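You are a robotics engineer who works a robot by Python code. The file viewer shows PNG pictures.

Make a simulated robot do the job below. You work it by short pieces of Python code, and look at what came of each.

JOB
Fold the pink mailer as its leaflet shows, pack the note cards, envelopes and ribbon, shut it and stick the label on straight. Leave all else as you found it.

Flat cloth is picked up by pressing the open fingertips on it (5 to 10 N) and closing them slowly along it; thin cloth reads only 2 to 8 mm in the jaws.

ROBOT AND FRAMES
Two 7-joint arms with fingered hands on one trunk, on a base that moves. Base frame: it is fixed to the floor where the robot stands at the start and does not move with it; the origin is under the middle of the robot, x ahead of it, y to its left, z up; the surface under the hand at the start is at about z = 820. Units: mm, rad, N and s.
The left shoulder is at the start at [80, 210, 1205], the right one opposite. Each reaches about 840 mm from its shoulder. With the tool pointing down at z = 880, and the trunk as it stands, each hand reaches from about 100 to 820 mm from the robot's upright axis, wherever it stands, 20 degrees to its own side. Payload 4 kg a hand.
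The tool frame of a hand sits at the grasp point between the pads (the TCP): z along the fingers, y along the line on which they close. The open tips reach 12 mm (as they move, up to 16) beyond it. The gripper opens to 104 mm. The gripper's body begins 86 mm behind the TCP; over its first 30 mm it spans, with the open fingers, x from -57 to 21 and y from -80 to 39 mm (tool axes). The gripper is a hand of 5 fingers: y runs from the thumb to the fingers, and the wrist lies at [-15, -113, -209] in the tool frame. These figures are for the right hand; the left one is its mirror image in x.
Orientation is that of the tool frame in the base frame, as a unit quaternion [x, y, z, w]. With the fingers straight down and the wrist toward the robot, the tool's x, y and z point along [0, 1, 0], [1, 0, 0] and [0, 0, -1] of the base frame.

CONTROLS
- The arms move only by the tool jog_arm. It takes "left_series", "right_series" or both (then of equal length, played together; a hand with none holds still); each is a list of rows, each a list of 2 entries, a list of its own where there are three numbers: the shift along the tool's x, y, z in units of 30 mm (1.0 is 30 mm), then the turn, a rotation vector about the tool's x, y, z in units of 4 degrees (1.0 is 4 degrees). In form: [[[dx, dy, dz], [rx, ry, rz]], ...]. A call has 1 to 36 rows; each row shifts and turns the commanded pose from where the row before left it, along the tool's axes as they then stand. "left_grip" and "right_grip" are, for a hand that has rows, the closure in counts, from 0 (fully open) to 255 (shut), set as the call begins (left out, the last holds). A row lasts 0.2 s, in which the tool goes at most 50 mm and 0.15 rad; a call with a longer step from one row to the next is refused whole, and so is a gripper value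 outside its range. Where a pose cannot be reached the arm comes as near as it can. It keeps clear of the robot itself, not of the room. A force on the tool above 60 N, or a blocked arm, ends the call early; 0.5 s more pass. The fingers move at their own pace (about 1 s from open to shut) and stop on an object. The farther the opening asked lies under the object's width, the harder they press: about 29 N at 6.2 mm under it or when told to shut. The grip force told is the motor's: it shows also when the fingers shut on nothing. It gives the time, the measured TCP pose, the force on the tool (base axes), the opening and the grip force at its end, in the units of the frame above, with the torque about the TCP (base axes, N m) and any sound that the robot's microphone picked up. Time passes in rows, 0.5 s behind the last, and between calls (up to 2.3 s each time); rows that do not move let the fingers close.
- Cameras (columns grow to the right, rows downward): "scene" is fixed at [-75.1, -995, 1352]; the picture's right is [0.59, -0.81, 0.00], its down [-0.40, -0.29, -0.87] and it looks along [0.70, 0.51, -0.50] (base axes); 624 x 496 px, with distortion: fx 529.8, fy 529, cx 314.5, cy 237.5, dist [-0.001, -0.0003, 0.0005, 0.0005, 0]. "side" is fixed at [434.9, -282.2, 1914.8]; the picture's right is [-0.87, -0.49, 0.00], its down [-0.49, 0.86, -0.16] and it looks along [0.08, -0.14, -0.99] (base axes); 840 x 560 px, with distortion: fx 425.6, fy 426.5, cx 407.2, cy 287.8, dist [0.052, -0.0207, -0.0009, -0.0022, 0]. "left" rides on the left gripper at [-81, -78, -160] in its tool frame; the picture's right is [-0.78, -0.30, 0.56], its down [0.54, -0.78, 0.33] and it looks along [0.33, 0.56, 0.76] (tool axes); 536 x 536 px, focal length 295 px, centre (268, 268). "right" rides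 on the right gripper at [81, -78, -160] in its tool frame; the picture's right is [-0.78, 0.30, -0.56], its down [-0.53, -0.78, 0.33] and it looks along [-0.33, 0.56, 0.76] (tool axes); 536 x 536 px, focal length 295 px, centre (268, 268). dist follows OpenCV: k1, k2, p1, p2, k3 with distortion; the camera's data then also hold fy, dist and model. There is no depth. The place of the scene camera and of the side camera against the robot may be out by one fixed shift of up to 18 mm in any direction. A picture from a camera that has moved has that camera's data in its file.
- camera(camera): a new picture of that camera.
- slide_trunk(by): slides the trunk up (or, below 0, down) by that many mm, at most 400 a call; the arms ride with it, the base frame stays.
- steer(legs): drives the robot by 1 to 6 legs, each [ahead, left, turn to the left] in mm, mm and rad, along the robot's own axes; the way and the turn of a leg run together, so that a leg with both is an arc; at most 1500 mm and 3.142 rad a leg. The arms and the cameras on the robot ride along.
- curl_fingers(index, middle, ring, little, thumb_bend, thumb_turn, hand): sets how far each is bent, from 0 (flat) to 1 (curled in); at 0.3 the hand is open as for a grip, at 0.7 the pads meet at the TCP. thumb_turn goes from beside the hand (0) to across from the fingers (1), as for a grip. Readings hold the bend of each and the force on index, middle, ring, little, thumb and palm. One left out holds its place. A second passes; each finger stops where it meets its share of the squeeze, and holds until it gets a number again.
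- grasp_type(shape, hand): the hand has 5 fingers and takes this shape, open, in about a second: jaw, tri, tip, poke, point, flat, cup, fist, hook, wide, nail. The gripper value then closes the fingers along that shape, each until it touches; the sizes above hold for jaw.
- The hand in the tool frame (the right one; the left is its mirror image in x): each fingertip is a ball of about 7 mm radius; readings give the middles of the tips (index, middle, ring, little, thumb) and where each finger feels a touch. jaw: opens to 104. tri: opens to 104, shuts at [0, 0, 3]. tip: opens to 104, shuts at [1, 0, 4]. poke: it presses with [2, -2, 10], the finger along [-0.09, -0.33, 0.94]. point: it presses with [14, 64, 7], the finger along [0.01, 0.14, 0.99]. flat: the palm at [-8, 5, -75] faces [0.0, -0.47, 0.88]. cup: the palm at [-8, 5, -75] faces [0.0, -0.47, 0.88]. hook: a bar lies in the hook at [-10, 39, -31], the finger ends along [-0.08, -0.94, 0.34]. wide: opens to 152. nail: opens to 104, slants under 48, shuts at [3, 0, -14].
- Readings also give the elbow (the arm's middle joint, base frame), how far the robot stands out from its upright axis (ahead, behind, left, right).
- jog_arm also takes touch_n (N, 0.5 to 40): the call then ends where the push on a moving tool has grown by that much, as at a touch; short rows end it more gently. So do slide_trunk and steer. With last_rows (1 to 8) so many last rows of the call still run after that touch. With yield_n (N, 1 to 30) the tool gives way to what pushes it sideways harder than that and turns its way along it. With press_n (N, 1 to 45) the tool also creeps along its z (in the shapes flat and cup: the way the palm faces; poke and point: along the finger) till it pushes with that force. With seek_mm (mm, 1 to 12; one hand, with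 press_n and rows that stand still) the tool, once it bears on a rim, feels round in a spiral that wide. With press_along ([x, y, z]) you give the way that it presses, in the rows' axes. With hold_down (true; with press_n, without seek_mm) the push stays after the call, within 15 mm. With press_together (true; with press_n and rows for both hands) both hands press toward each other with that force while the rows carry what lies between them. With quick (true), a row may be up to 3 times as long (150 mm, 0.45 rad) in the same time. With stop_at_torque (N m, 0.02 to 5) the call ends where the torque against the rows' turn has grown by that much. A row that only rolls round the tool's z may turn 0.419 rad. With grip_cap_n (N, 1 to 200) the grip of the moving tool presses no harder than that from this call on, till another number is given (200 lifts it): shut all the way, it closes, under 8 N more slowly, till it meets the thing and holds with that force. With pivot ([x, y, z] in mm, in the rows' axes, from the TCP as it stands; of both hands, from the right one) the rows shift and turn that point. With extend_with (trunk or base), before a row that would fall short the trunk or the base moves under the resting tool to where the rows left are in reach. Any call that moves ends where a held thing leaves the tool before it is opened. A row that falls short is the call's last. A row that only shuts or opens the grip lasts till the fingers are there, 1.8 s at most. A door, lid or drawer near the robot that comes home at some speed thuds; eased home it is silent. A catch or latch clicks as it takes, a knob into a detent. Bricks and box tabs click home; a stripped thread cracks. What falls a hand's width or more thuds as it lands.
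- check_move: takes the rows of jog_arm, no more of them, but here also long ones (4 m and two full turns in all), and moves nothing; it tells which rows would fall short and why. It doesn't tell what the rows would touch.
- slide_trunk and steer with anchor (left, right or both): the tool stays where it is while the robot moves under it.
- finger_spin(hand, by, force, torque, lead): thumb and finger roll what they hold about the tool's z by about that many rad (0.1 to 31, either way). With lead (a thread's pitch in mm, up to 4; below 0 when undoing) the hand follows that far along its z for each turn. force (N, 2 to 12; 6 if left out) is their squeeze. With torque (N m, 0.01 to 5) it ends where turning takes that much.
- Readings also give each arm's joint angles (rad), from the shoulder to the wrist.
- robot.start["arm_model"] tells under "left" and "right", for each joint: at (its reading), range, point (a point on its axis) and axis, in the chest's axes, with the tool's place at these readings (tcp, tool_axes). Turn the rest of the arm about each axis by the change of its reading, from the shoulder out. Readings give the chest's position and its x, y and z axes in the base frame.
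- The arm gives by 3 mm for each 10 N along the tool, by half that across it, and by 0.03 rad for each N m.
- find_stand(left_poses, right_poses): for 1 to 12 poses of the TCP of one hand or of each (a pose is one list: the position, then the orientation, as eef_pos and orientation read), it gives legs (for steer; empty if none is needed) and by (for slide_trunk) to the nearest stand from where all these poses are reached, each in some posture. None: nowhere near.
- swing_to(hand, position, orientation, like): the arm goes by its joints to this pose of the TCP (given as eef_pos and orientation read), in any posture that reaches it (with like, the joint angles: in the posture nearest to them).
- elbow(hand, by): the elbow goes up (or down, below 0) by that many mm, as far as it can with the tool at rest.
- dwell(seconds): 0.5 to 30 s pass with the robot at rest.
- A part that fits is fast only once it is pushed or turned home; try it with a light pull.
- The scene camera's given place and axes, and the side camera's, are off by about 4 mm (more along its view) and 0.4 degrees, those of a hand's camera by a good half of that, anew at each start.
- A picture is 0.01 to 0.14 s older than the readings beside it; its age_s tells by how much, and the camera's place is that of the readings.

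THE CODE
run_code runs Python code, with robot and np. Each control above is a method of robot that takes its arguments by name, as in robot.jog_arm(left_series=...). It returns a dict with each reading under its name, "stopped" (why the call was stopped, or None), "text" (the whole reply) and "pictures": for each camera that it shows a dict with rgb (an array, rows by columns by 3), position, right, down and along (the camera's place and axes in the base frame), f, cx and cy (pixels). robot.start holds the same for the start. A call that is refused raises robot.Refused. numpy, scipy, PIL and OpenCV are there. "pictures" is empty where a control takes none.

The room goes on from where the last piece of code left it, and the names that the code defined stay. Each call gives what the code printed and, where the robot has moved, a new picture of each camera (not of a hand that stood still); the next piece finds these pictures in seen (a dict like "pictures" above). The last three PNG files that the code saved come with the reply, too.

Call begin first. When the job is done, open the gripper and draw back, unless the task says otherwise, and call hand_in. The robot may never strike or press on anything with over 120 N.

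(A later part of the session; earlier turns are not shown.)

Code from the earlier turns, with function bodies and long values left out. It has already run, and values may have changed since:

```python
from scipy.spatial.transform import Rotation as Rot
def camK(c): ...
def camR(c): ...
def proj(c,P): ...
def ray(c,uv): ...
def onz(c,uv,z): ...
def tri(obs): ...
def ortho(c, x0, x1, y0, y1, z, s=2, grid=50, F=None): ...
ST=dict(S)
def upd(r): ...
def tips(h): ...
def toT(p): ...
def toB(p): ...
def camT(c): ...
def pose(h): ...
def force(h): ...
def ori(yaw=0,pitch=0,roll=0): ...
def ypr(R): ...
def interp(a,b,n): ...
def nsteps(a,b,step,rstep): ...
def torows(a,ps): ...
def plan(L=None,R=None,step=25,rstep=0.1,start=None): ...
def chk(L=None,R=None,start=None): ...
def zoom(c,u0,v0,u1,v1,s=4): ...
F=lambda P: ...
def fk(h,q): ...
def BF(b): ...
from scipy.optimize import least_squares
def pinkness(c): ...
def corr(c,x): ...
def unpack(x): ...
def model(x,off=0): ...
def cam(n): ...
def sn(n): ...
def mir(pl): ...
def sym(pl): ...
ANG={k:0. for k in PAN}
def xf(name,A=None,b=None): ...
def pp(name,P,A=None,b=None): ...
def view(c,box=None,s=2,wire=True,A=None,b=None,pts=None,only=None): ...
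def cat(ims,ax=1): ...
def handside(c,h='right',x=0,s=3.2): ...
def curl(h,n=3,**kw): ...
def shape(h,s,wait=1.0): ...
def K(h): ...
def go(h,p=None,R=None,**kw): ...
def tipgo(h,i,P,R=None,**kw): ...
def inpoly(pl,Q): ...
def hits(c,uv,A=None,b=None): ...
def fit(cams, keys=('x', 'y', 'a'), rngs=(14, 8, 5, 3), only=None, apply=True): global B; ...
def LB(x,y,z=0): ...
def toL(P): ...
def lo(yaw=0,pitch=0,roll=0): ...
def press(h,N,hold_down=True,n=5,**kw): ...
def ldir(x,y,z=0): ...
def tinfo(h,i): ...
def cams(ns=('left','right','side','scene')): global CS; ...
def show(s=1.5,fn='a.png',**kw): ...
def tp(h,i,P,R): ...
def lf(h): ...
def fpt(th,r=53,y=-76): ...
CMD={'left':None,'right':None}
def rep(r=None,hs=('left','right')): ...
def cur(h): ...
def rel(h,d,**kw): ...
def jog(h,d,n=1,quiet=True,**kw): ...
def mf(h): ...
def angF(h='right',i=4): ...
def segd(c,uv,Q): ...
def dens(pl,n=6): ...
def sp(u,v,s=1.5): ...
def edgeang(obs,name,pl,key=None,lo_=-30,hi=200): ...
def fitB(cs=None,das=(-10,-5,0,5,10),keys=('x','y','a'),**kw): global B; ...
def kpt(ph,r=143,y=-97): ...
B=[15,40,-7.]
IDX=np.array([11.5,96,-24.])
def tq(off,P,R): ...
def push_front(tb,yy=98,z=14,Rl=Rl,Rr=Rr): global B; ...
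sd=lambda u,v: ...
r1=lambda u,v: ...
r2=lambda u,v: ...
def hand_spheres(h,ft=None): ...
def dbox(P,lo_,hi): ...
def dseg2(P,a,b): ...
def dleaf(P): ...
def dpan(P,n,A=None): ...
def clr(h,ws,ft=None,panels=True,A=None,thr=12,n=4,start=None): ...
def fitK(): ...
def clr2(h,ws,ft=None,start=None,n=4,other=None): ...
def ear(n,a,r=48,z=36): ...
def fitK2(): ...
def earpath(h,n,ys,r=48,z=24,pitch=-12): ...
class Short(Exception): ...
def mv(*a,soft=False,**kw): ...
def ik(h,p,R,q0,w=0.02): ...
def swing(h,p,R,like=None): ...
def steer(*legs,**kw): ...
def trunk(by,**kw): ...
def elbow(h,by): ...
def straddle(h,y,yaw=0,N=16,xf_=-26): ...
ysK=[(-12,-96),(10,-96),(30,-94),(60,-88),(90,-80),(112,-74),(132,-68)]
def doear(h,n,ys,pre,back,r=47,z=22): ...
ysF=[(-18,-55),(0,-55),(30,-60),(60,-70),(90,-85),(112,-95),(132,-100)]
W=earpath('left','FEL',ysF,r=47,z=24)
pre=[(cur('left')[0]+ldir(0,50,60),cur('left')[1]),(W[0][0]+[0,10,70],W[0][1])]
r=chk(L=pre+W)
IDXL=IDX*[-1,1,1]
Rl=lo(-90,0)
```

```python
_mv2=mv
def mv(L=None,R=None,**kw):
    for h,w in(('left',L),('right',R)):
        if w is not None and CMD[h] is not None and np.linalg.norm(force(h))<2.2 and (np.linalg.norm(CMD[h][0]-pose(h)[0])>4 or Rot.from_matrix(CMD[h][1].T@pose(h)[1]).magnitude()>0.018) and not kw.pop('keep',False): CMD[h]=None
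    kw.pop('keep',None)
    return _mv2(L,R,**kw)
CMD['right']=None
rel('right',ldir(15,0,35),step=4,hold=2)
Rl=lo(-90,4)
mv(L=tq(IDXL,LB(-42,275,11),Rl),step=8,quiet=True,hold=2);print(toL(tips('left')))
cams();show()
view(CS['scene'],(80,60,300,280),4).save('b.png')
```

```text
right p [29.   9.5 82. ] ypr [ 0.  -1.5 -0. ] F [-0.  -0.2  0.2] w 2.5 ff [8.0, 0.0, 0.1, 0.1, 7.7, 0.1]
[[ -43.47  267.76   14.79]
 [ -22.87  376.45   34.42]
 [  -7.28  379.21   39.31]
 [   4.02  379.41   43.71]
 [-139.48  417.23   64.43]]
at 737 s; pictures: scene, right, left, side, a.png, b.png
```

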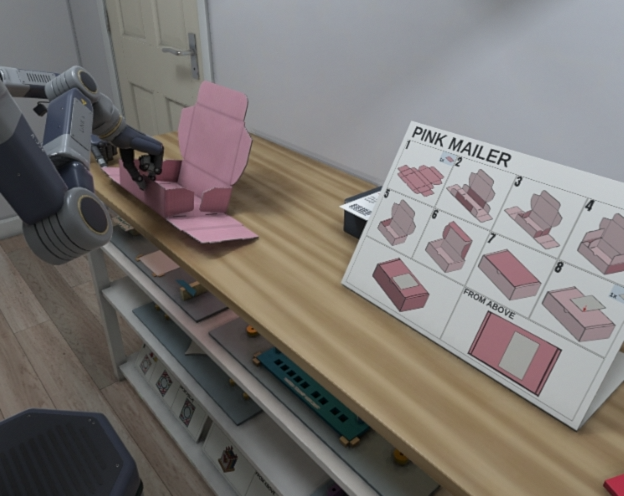

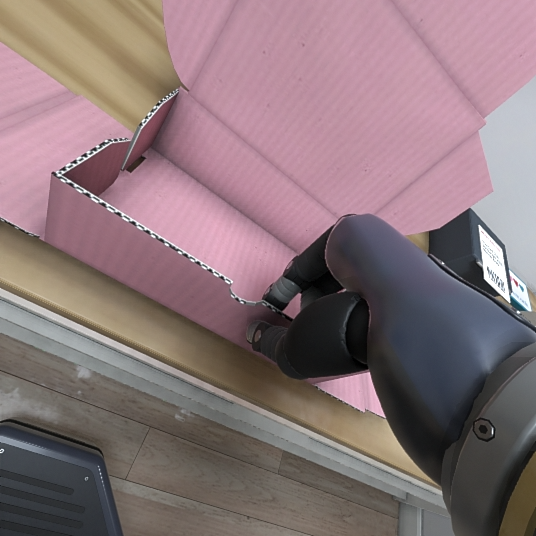

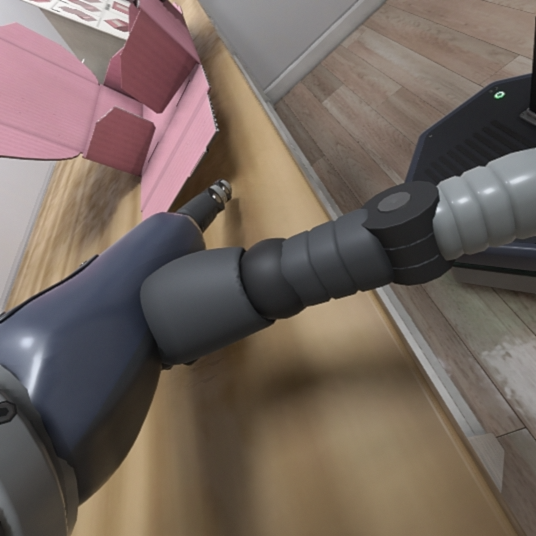

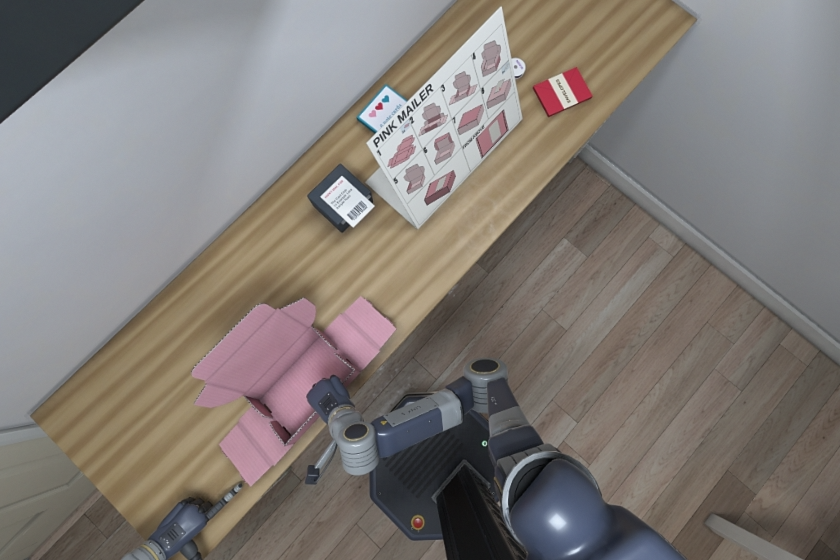

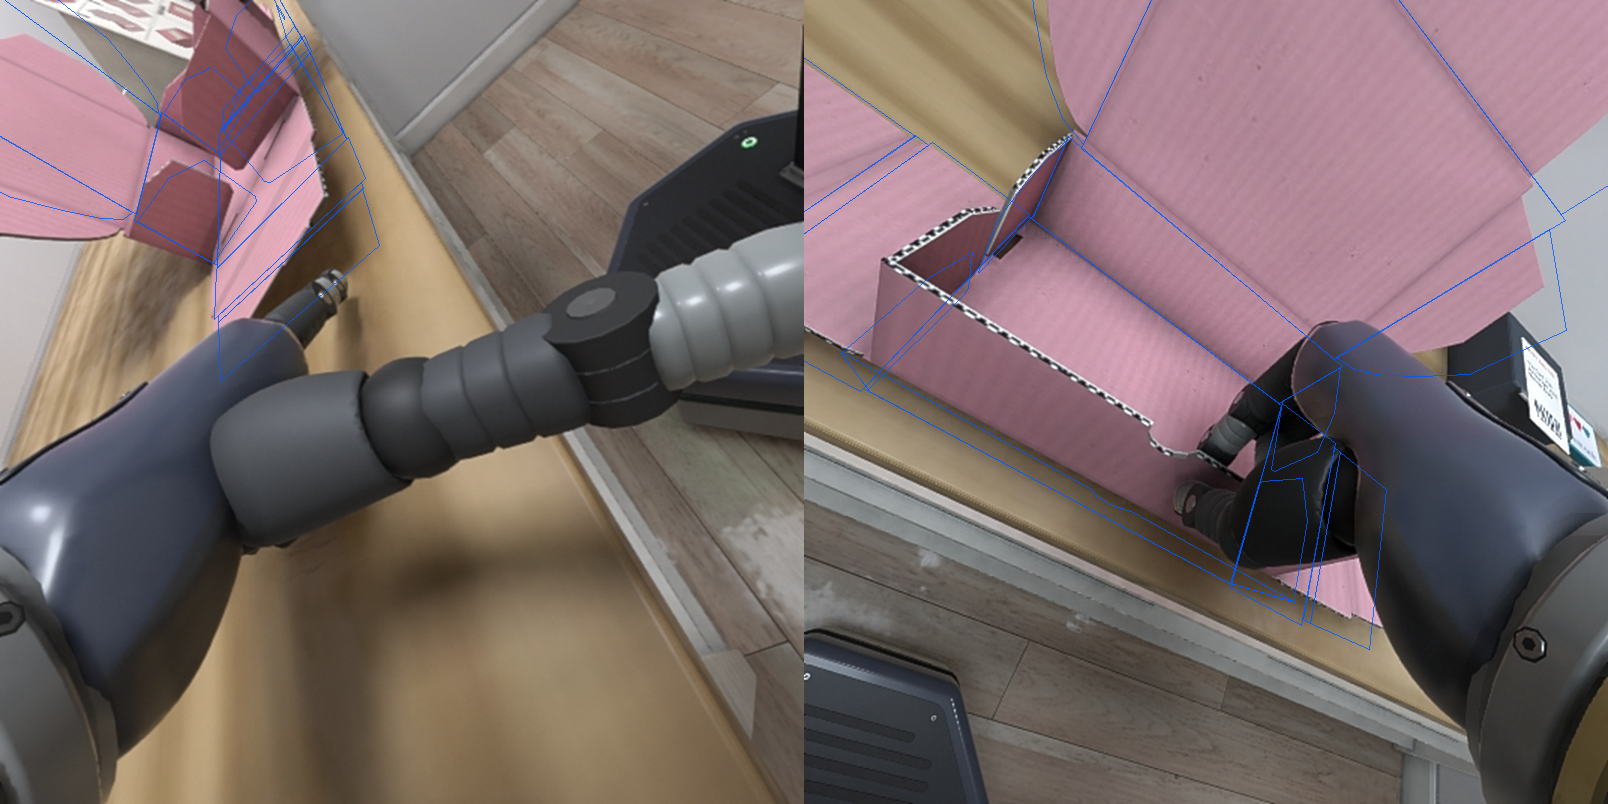

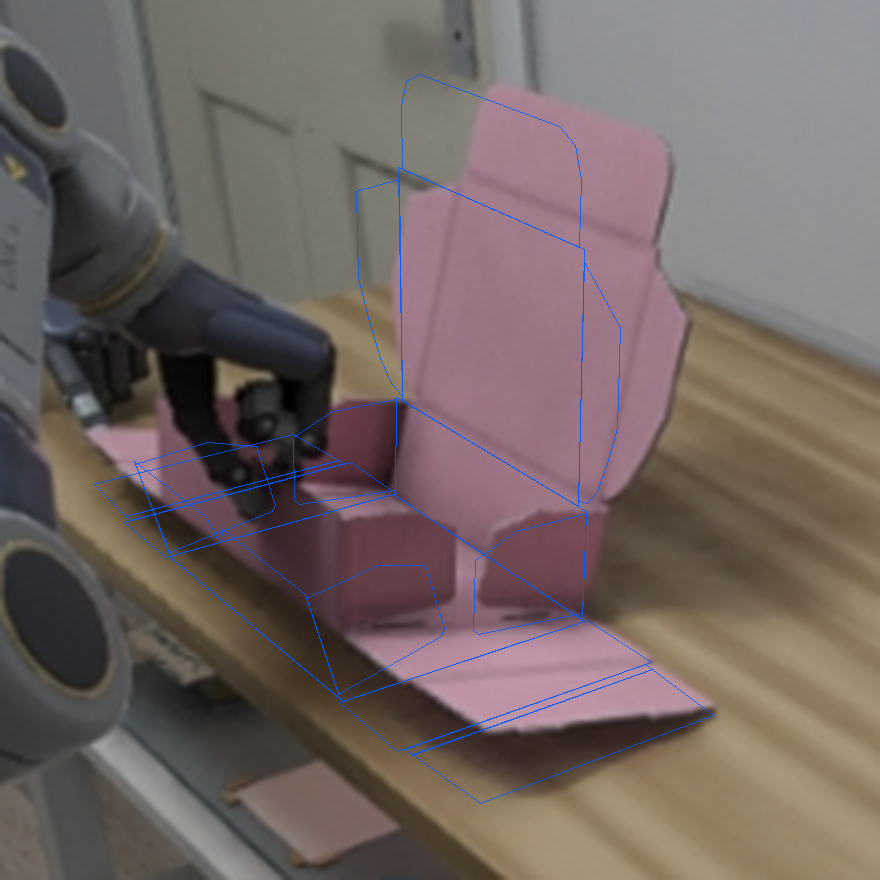

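```python
mv(L=tq(IDXL,LB(-40,226,11),Rl),step=5,quiet=True,hold=1);tinfo('left',0)
rel('right',ldir(-15,0,-33),step=4,hold=1);tinfo('left',0)
jog('right',[0,0,-6],6,touch_n=2.5);rep()
def spt(s,a,r=113,x=-35): return pp('S'+s,[x,(112.6+r)*(1 if s=='L' else -1),-8.5],{'S'+s:a})
for a in (15,30,45):
    mv(L=tq(IDXL,spt('L',a),Rl),step=4,hold=2,quiet=True);print(a,mf('left'),lf('right').round(1));tinfo('left',0)
ANG.update(SL=38,BL=8,IL=7);cams();fit(list(CS.values()),only=['SR','IR']);show()
```

```text
left tip [-40.  227.5  11.3] touch [-44.3 220.   11.7] F [ 0.1 -0.1 -0.8] ff [0.1, 0.0, 0.1, 0.0, 0.0, 0.0]
  right p [13.1 10.1 50.1] ypr [ 0.  -1.5 -0. ] F [-0.2 -1.6  0. ] w 2.5 ff [7.9, 0.0, 0.0, 0.1, 7.9, 0.1]
   left tip [-37.1 227.8  11.8] touch [-38.1 244.   31.2] F [0.3 0.5 0.1] ff [0.6, 0.0, 0.0, 0.0, 0.0, 0.1]
  right p [13.4  9.1 47.8] ypr [ 0.  -1.5 -0. ] F [ 0.2 -0.4  0.6] w 2.5 ff [8.3, 0.0, 0.0, 0.0, 7.9, 0.1]
  STOPPED: stopped in row 6 (right hand): the force on the tool changed by as much as was asked; the 
  left p [ 64.2 359.1 -19.8] ypr [-90.7   3.9   0.1] F [ 0.3 -0.3 -0.8] w 168.7 ff [0.4, 0.1, 0.1, 0.0, 0.0, 0.0]
  right p [13.4  9.1 47.8] ypr [ 0.  -1.5 -0. ] F [ 0.2 -0.4  0.6] w 2.5 ff [8.3, 0.0, 0.0, 0.0, 7.9, 0.1]
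15 [-0.   0.6 -0.7] [-0.1 -0.4  1.8]
   left tip [-37.3 226.9  26.5] touch [-36.  239.6  43.1] F [ 0.6  0.4 -0.8] ff [0.9, 0.0, 0.0, 0.0, 0.0, 0.1]
30 [ 0.3  0.7 -1.1] [ 0.3 -1.6  1.8]
   left tip [-39.5 210.6  53.3] touch [-35.6 208.2  60.1] F [-0.7 -0.2 -0.3] ff [1.0, 0.1, 0.1, 0.0, 0.0, 0.1]
45 [ 0.2  0.6 -0.6] [-0.1 -0.5  1.2]
   left tip [-37.4 197.6  75.2] touch [-35.5 192.6  81.2] F [-0.9  1.  -0.2] ff [0.9, 0.0, 0.0, 0.0, 0.0, 0.0]
fit {'x': 89.5, 'y': 33.7, 'a': -1.5} med 0.48 {'IR': 101, 'SR': 54}
at 751 s; pictures: scene, right, left, side, a.png
```

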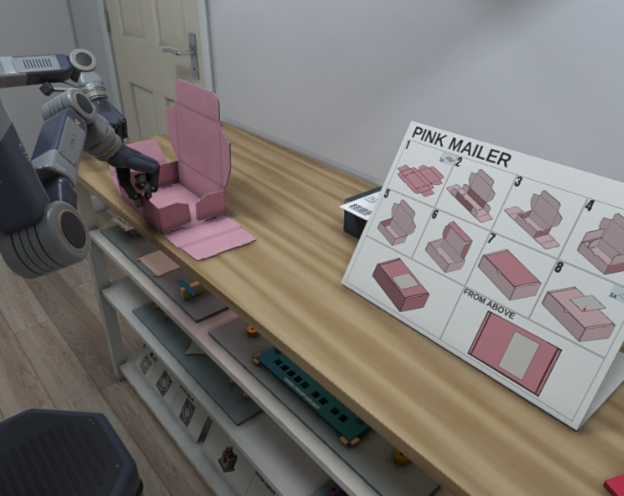

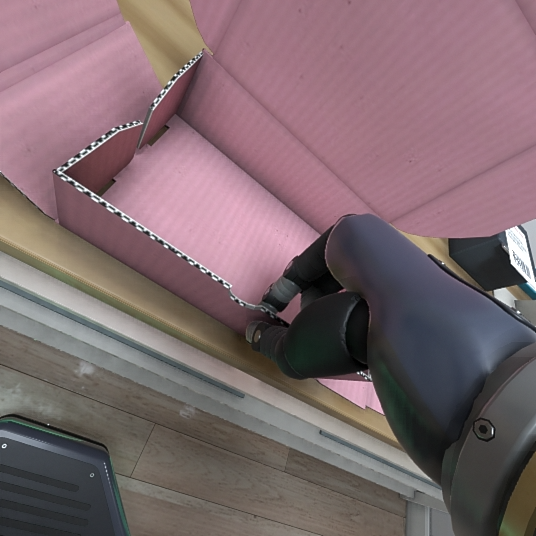

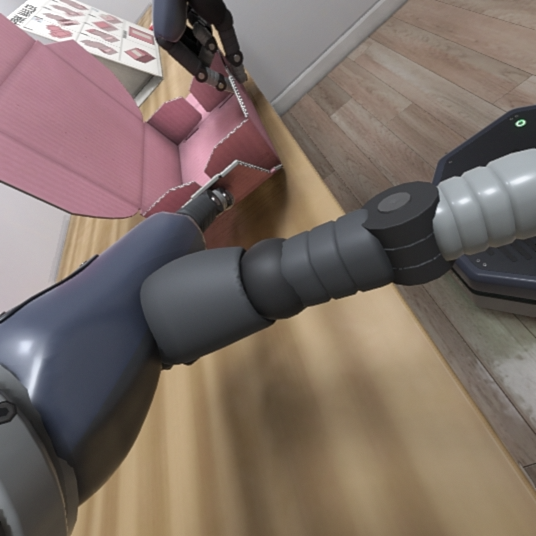

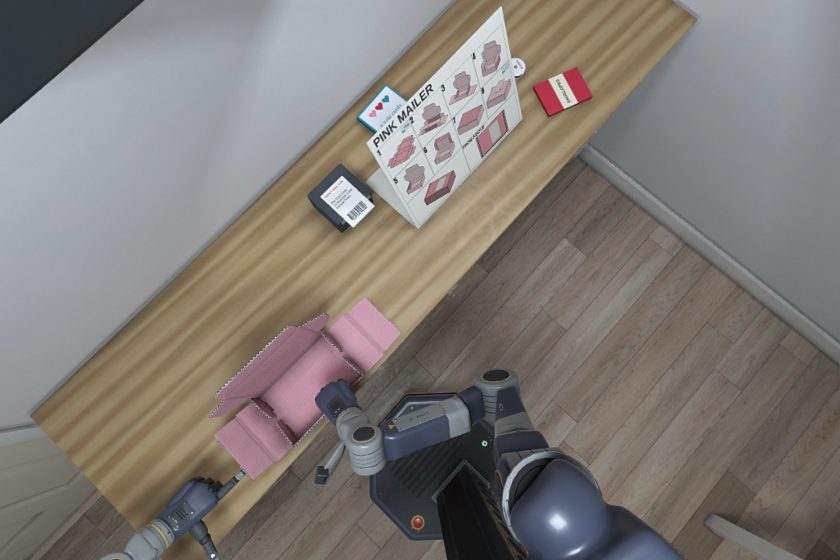

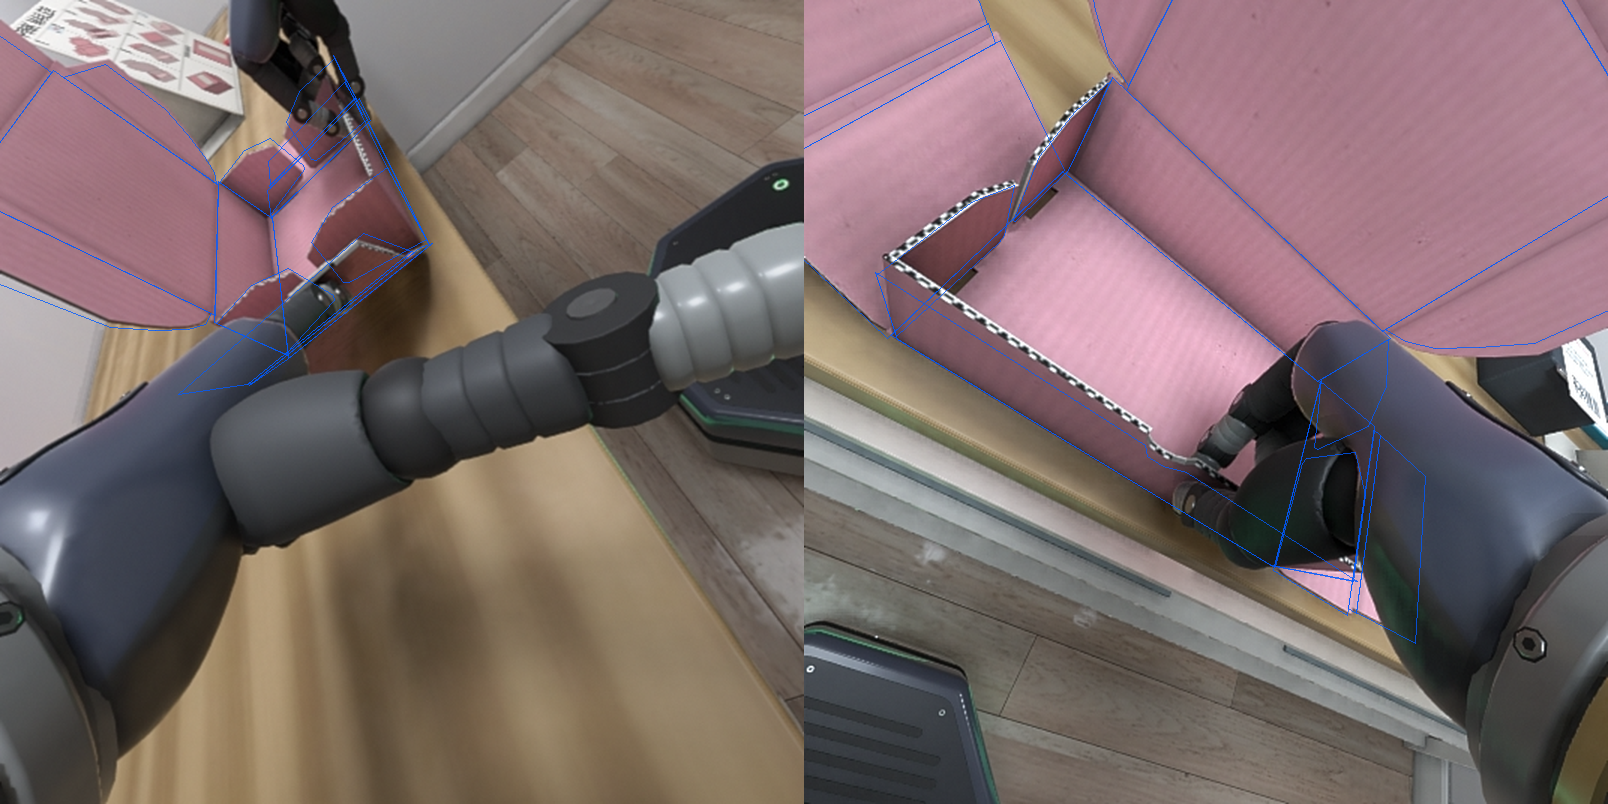

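```python
for a in (60,72,84):
    mv(L=tq(IDXL,spt('L',a,110,-50),Rl),step=4,hold=2,quiet=True);print(a,mf('left'),lf('right').round(1));tinfo('left',0)
ANG.update(SL=78,BL=8,IL=7);cams();fit(list(CS.values()),only=['SR','IR']);show(fn='b.png')
mv(L=[tq(IDXL,spt('L',a,110,-50),Rl) for a in(60,38)],step=6,quiet=True)
rel('left',ldir(0,50,40),quiet=True)
go('right',hold=5,right_grip=150,quiet=True);rel('right',[0,0,55],quiet=True)
upd(robot.grasp_type(shape='jaw',hand='left'));shape('right','jaw',1.5)
ANG.update(SL=52,BL=0,IL=0,F=85);cams();fit(list(CS.values()),only=['SR','IR']);fitK2();fit(list(CS.values()),keys=('SL',),only=['SL','IL','BL']);show()
```

```text
60 [ 0.3  1.4 -0.3] [-0.9 -2.2  1.1]
   left tip [-52.7 171.5  92.5] touch [-49.2 163.6  92.4] F [-0.1  0.5 -0.3] ff [1.1, 0.0, 0.0, 0.1, 0.1, 0.0]
72 [-0.   0.8 -0.4] [-0.4 -0.9  0.5]
   left tip [-50.  151.1 101.5] touch [-46.3 143.6 102.8] F [1.  0.5 0.5] ff [0.9, 0.0, 0.0, 0.1, 0.0, 0.1]
84 [-0.2  0.8 -0.2] [ 0.2 -0.6  1.4]
   left tip [-48.8 130.7 106.1] touch [-44.2 123.2 106. ] F [ 0.4  0.4 -0.3] ff [0.8, 0.1, 0.0, 0.0, 0.0, 0.1]
fit {'x': 87.6, 'y': 33.5, 'a': -1.2} med 0.6 {'IR': 106, 'SR': 54}
fit {'x': 84.0, 'y': 33.9, 'a': -0.0} med 0.72 {'IR': 121, 'SR': 43}
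fit {'K': 82.9, 'lid': 6.2} med 0.92 {'lid': 6, 'T': 95, 'WL': 69, 'K': 2, 'KEL': 8}
fit {'SL': 49.9} med 2.59 {'SL': 12, 'IL': 45}
at 775 s; pictures: scene, right, left, side, b.png, a.png
```

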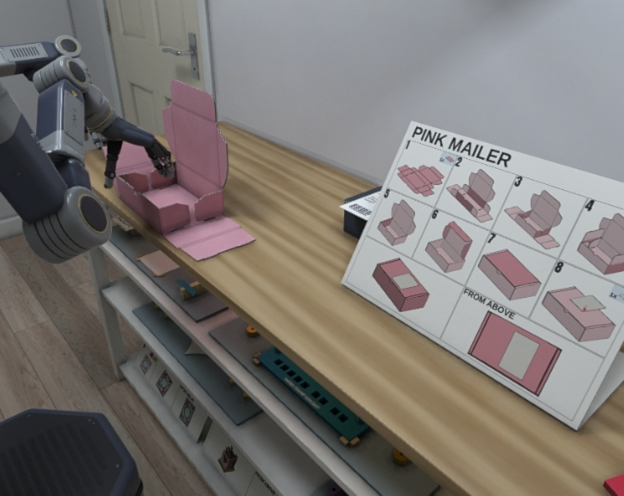

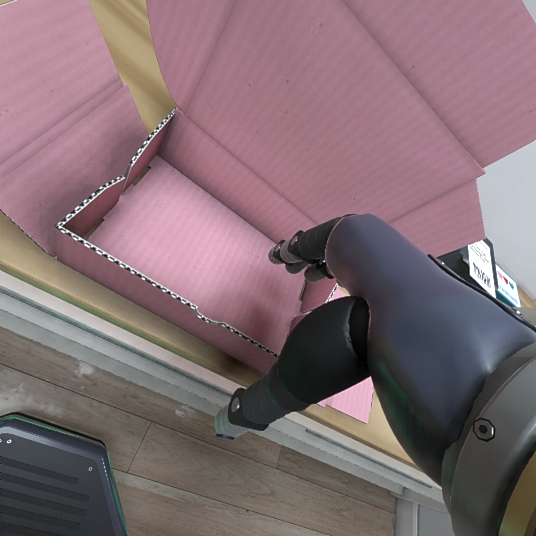

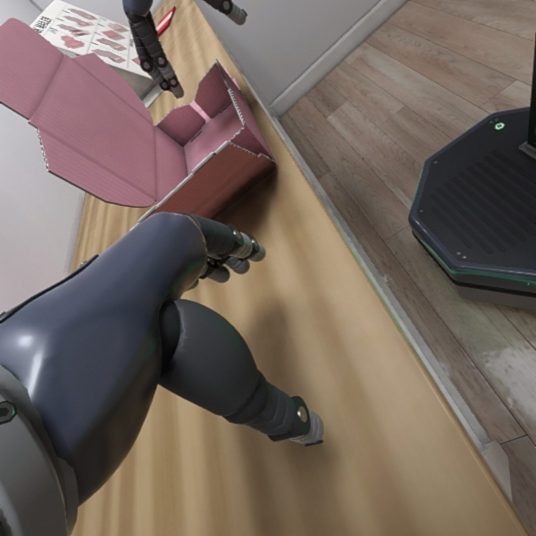

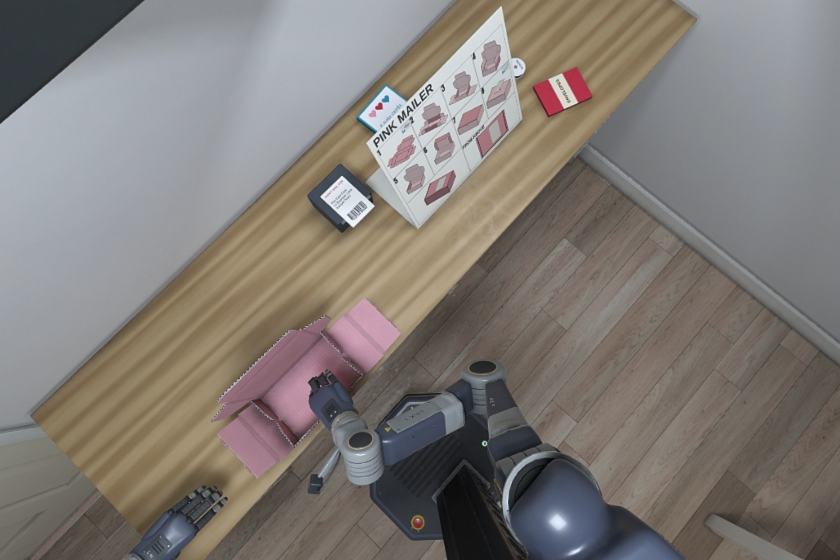

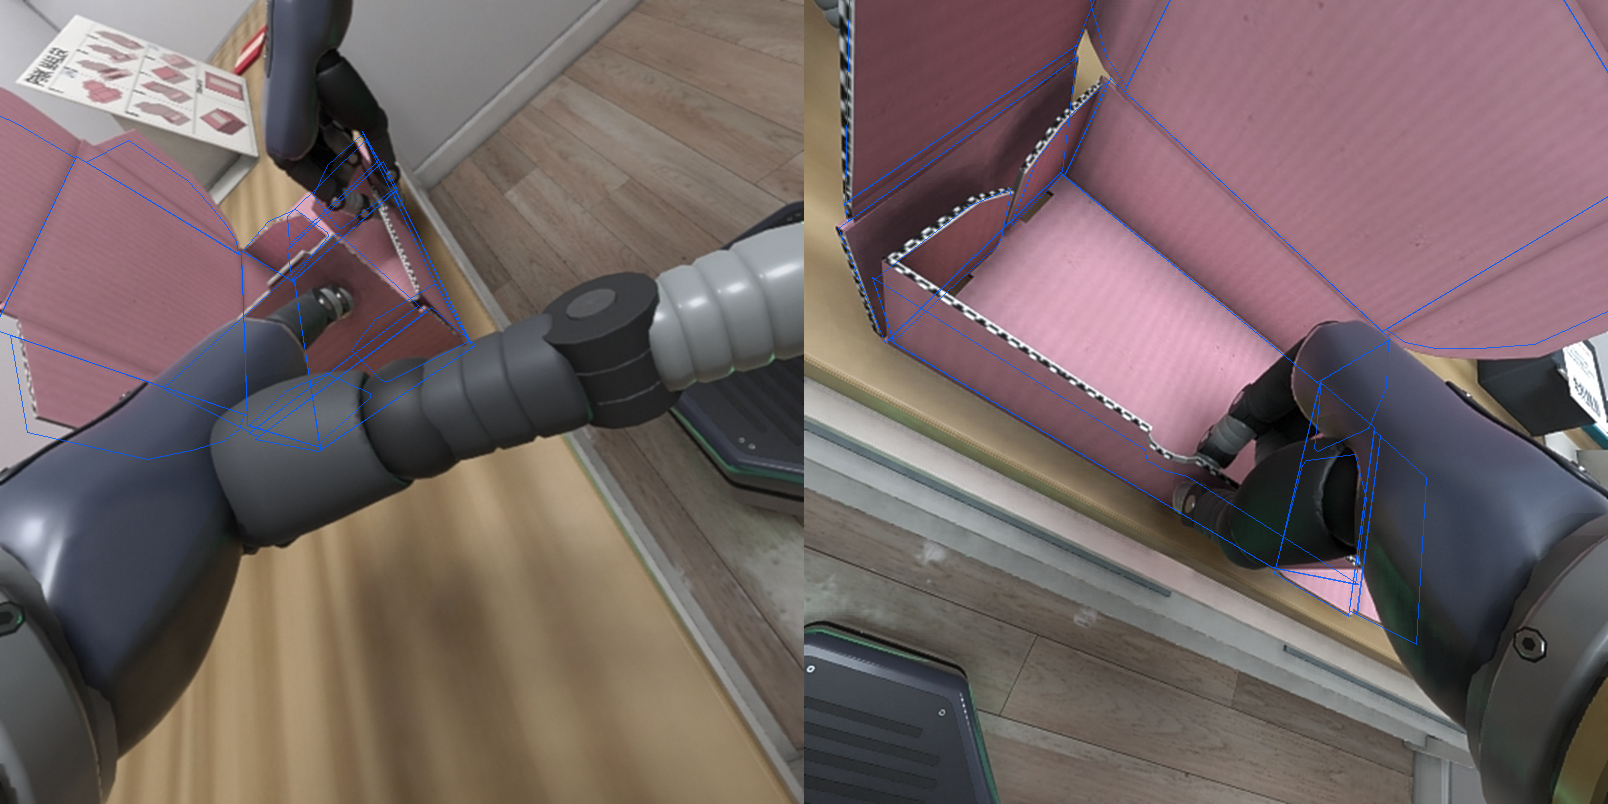

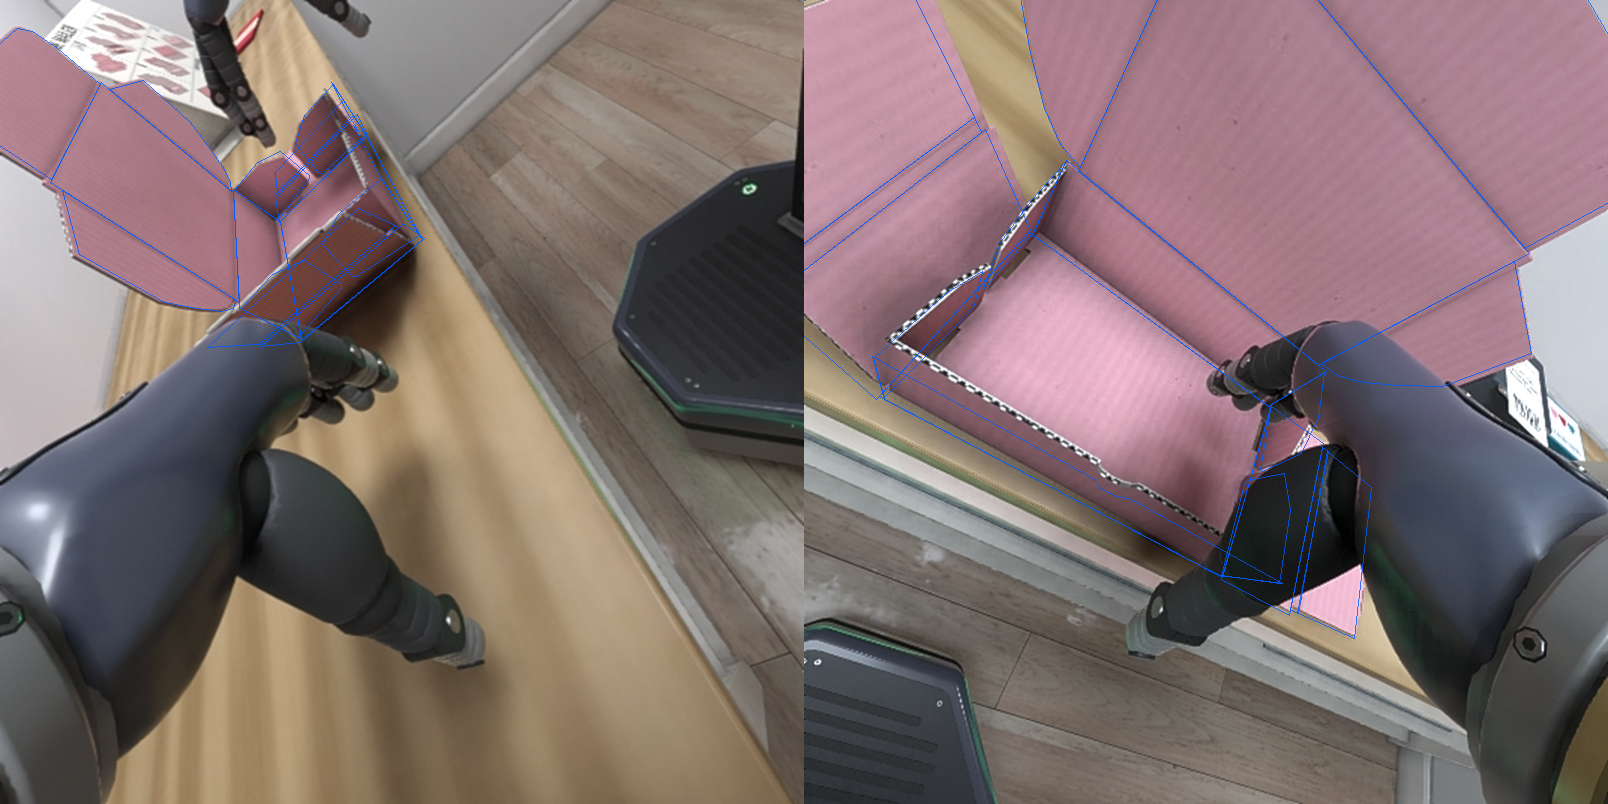

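```python
def mfit(picks,keys,w=0.05):
    global B
    b0=np.array(B,float)
    def unp(v):
        bb=b0.copy();AA=dict(ANG)
        for k,z in zip(keys,v):
            if k in('x','y','a'): bb['xya'.index(k)]=z
            else: AA[k]=z
        return AA,bb
    v0=np.array([b0['xya'.index(k)] if k in('x','y','a') else ANG[k] for k in keys])
    def res(v):
        AA,bb=unp(v);o=[]
        for (c,uv),n,pl in picks:
            if isinstance(pl[0],(int,float)):
                Q=pp(n,[pl],AA,bb);o+=list((proj(c,Q)[0]-uv)*np.linalg.norm(Q[0]-c['position'])/c['f'])
            else:
                Q=pp(n,pl,AA,bb);r=ray(c,uv)[0];nn=np.cross(r,Q[1]-Q[0]);o.append((Q[0]-c['position'])@nn/np.linalg.norm(nn))
        return np.r_[o,(v-v0)*w]
    s=least_squares(res,v0,loss='soft_l1');AA,B=unp(s.x);ANG.update(AA);print('mfit',dict(zip(keys,s.x.round(1).tolist())),'res',s.fun[:-len(keys)].round(1))
ANG['F']=90
fit(list(CS.values()),keys=('x','y','a','K','lid','SL'),only=['base','SR','IR','K','lid','T','WL','SL','IL','KER'],rngs=(10,6,4,3))
straddle('right',-40)
cams();fit(list(CS.values()),keys=('x','y','a','K','lid','SL'),only=['base','SR','IR','K','lid','T','WL','SL','IL','KER'],rngs=(10,6,4,3));show()
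```

```text
fit {'x': 87.2, 'y': 34.3, 'a': -0.7, 'K': 87.6, 'lid': 1.2, 'SL': 50.3} med 0.95 {'base': 51, 'SR': 49, 'IR': 120, 'lid': 6, 'T': 99, 'WL': 66, 'KER': 15, 'K': 3, 'SL': 33, 'IL': 53}
  right p [23.6 -3.8 13.7] ypr [-1.  1. -0.] F [-0.2 -1.1  1.7] w 55.5 ff [1.2, 0.5, 0.1, 0.0, 0.1, 0.0]
  STOPPED: stopped in row 8 (right hand): the force on the tool changed by as much as was asked; the 
[[-26.0, -33.0, 10.0], [-26.0, -50.0, 10.0], [-24.0, -65.0, 13.0], [-23.0, -82.0, 26.0], [-96.0, -39.0, 8.0]] [-2.76 -3.04 18.6 ]
fit {'x': 86.0, 'y': 35.3, 'a': -0.7, 'K': 86.8, 'lid': 1.7, 'SL': 51.0} med 0.56 {'IR': 96, 'lid': 7, 'T': 94, 'WL': 59, 'KER': 17, 'base': 33, 'SR': 52, 'K': 2, 'SL': 20, 'IL': 72}
at 788 s; pictures: scene, right, side, a.png
```

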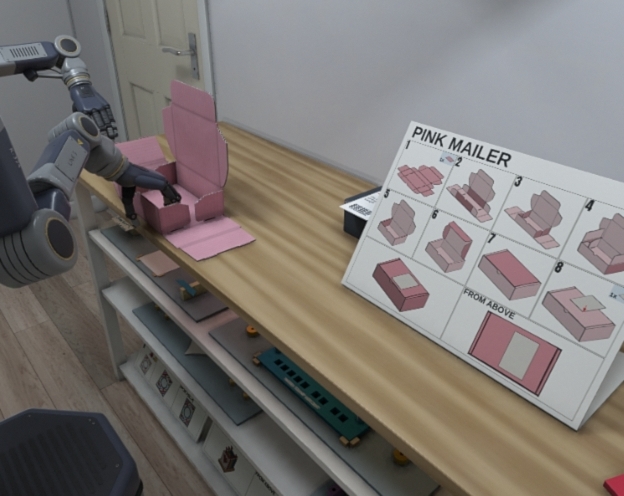

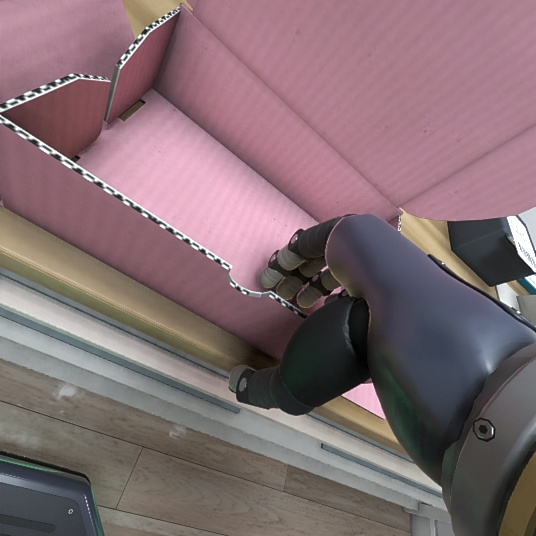

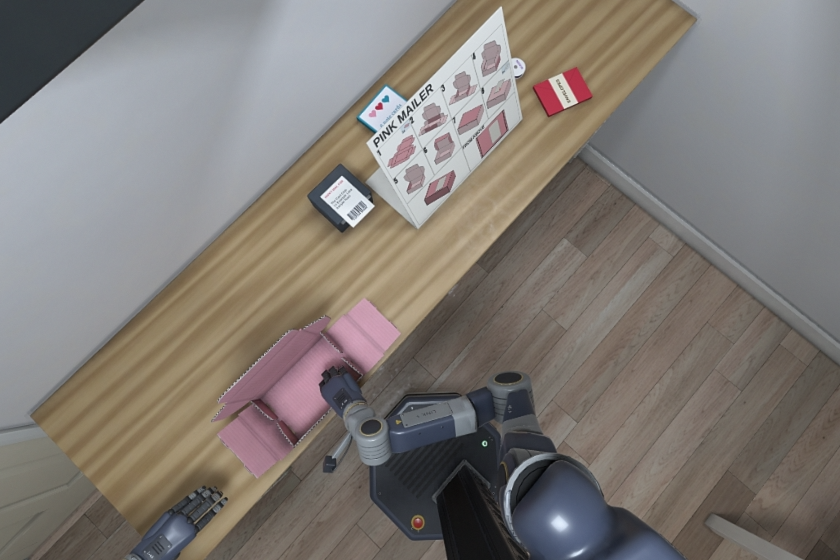

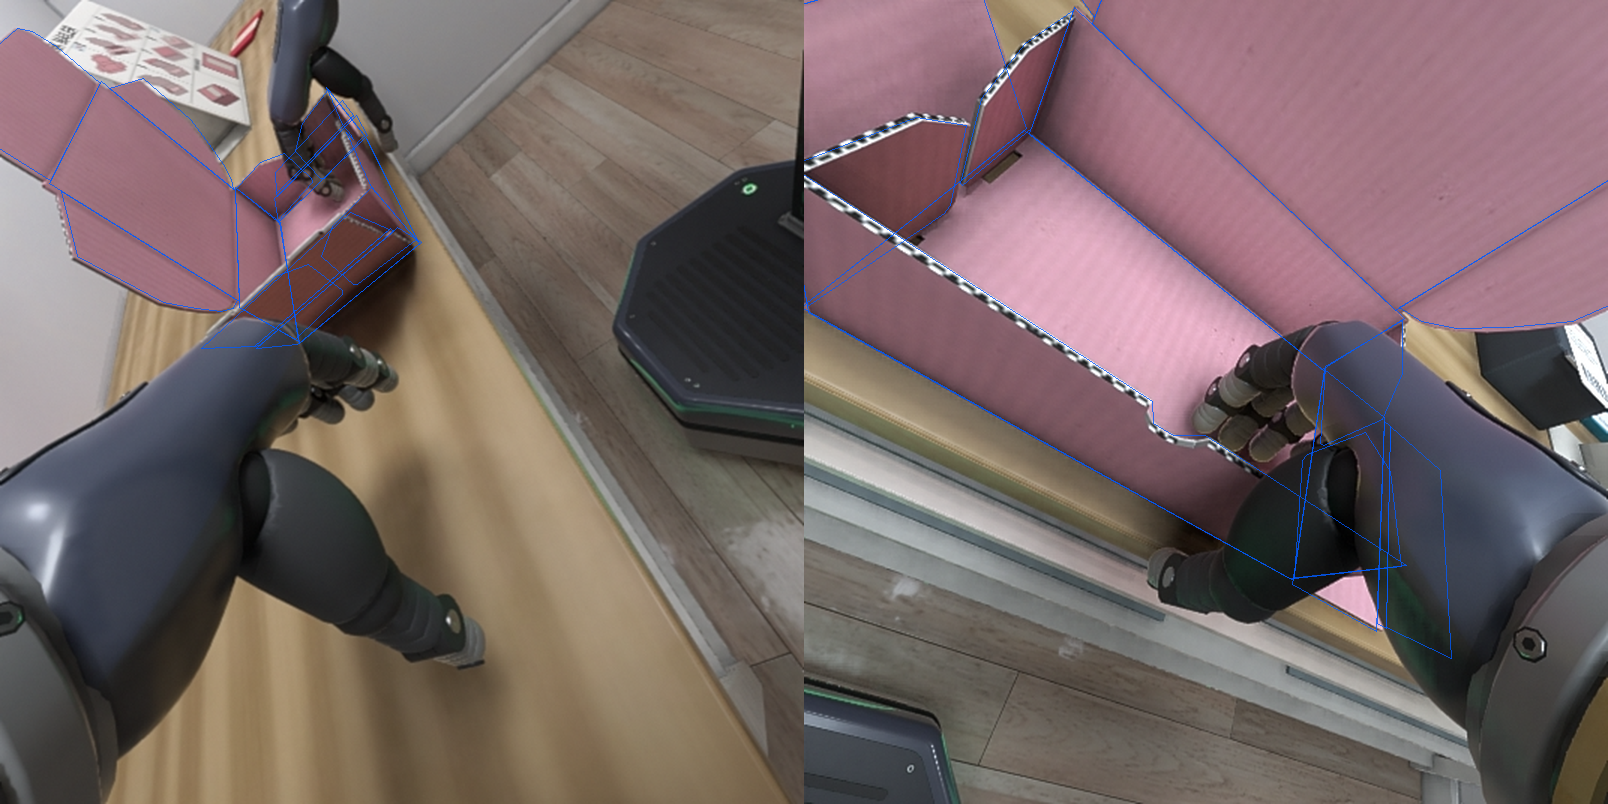

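```python
go('left',hold=5,left_grip=120,quiet=True);print(ST['left_fingertips'])
MID={'left':np.array([11.3,34,3.8]),'right':np.array([-11.3,34,3.8])}
def rollpose(h,S_,Bq,I_,pitch,r=45,x=0):
    s='L' if h=='left' else 'R';sg=1 if h=='left' else -1
    A={'S'+s:S_,'B'+s:Bq,'I'+s:I_}
    return tq(MID[h],pp('I'+s,[x,sg*(184+r),-8.5],A),lo(-90*sg,pitch)),A
RP=[(38,0,0,32),(55,4,4,32),(72,7,7,30),(90,8,8,28),(90,30,12,24),(90,50,15,18),(90,72,18,13),(90,85,25,12),(90,90,40,10)]
for a in RP:
    w,A=rollpose('left',*a);print(a,toL(w[0]+w[1]@MID['left']).round(0),'thumb',toL(w[0]+w[1]@np.array(ST['left_fingertips'][4])).round(0));clr('left',w,A=A);clr2('left',w)
chk(L=[rollpose('left',*a)[0] for a in RP])
```

```text
[[-5.9, 35.5, 3.8], [11.1, 35.2, 4.1], [26.7, 34.7, 0.6], [43.6, 36.9, -11.7], [-0.1, -35.5, 3.3]]
(38, 0, 0, 32) [  0. 210.  66.] thumb [-11. 269.  30.]
  clr left {'IL': (-8.0, 'f3', 0)}
  hands (196.4, 'f0', 'cam', 0)
(55, 4, 4, 32) [ -0. 181.  97.] thumb [-11. 240.  60.]
  clr left {'IL': (-9.1, 'f1', 0)}
  hands (166.3, 'f0', 'cam', 0)
(72, 7, 7, 30) [  0. 145. 114.] thumb [-11. 206.  80.]
  clr left {'IL': (-5.4, 'f1', 0)}
  hands (138.2, 'f0', 'cam', 0)
(90, 8, 8, 28) [ -0. 107. 118.] thumb [-11. 169.  86.]
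  clr left {'IL': (-1.1, 'f0', 0)}
  hands (117.2, 'f0', 'cam', 0)
(90, 30, 12, 24) [ -0.  85. 111.] thumb [-11. 149.  83.]
  clr left {'IL': (-0.8, 'f1', 0)}
  hands (95.8, 'f0', 'palm', 0)
(90, 50, 15, 18) [ 0. 70. 97.] thumb [-11. 136.  76.]
  clr left {'IL': (-0.4, 'f1', 0)}
  hands (78.0, 'f0', 'palm', 0)
(90, 72, 18, 13) [ 0. 60. 76.] thumb [-11. 128.  61.]
  clr left {'SL': (7.2, 'th', 0), 'BL': (7.8, 'th', 0), 'IL': (-0.0, 'f1', 0)}
  hands (66.5, 'f0', 'palm', 0)
(90, 85, 25, 12) [-0. 60. 59.] thumb [-11. 128.  45.]
  clr left {'SL': (6.9, 'th', 0), 'IL': (0.4, 'f1', 0)}
  hands (65.9, 'f0', 'palm', 0)
(90, 90, 40, 10) [ 0. 65. 43.] thumb [-11. 134.  31.]
  clr left {'IL': (0.7, 'f1', 0)}
  hands (70.5, 'f1', 'f0', 0)
every row is in reach
left fingertips at the last pose, as now bent (base frame): [[597.0, -42.0, 863.0], [613.0, -46.0, 863.0], [629.0, -49.0, 867.0], [644.0, -53.0, 879.0], [620.0, 24.0, 852.0]]
at 793 s; pictures: scene, left, side
```

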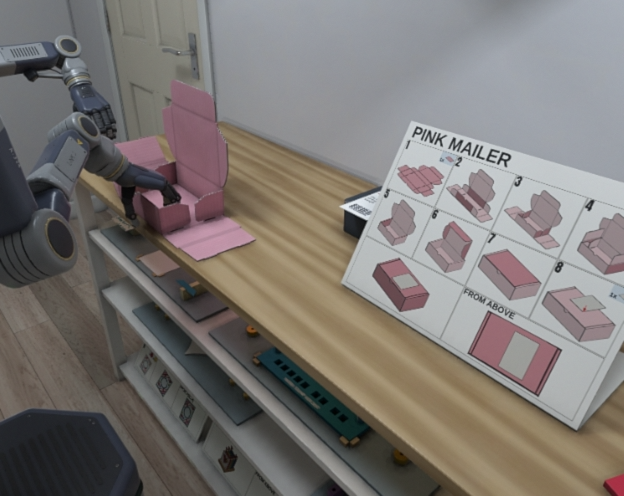

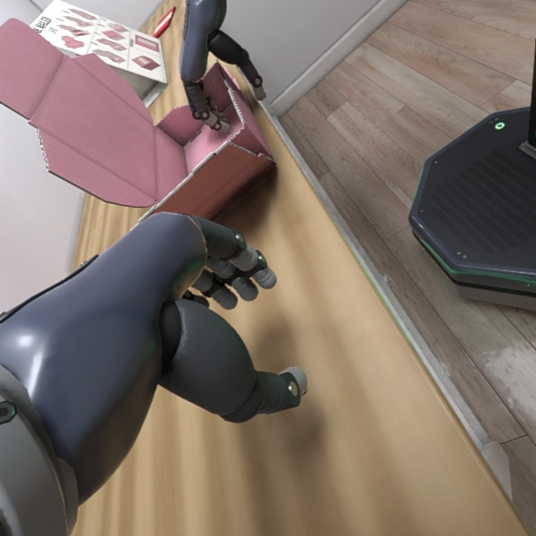

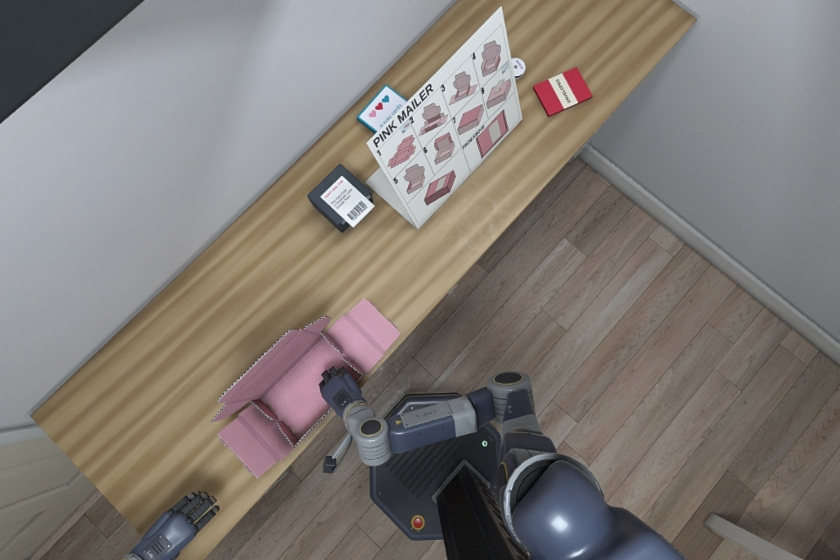

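```python
w0=rollpose('left',*RP[0])[0]
mv(L=[(w0[0]+ldir(0,45,20),w0[1]),(w0[0]+ldir(0,25,0),w0[1])],quiet=True)
def tch(h):
    t=ST.get(h+'_touch');p,R=pose(h);print('    mid',toL(tips(h)[1]).round(0),'F',mf(h),'ff',ST[h+'_finger forces'],[None if q is None else toL(p+R@np.array(q)).round(0).tolist() for q in (t or [])])
for a in RP[:6]:
    w,A=rollpose('left',*a);mv(L=w,step=4,hold=2,quiet=True);print(a);tch('left')
    if np.linalg.norm(mf('left'))>8: break
ANG.update(A);cams();show()
```

```text
(38, 0, 0, 32)
    mid [ -3. 205.  66.] F [ 0.1  0.1 -0.1] ff [0.1, 0.0, 0.0, 0.1, 0.0, 0.0] [[-19.0, 162.0, 122.0], None, None, None, None]
(55, 4, 4, 32)
    mid [  0. 181.  97.] F [ 0.2  0.  -0.2] ff [0.0, 0.3, 0.0, 0.0, 0.0, 0.0] [[-15.0, 137.0, 154.0], None, None, None, None]
(72, 7, 7, 30)
    mid [ -0. 145. 114.] F [-0.3  0.6  0.1] ff [0.0, 0.5, 0.1, 0.0, 0.0, 0.1] [None, [-0.0, 133.0, 129.0], None, None, None]
(90, 8, 8, 28)
    mid [  2. 107. 118.] F [0.4 0.8 0.4] ff [0.0, 0.6, 0.1, 0.0, 0.0, 0.0] [None, [2.0, 96.0, 129.0], None, None, None]
(90, 30, 12, 24)
    mid [  4.  86. 112.] F [-0.5  2.1  0.9] ff [2.0, 0.0, 0.0, 0.1, 0.0, 0.0] [[-18.0, 82.0, 106.0], None, None, None, None]
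(90, 50, 15, 18)
    mid [-3. 68. 96.] F [0.1 0.8 1.6] ff [0.5, 1.4, 0.0, 0.0, 0.1, 0.0] [[-24.0, 64.0, 90.0], [-7.0, 67.0, 88.0], None, None, None]
at 809 s; pictures: scene, left, side, a.png
```

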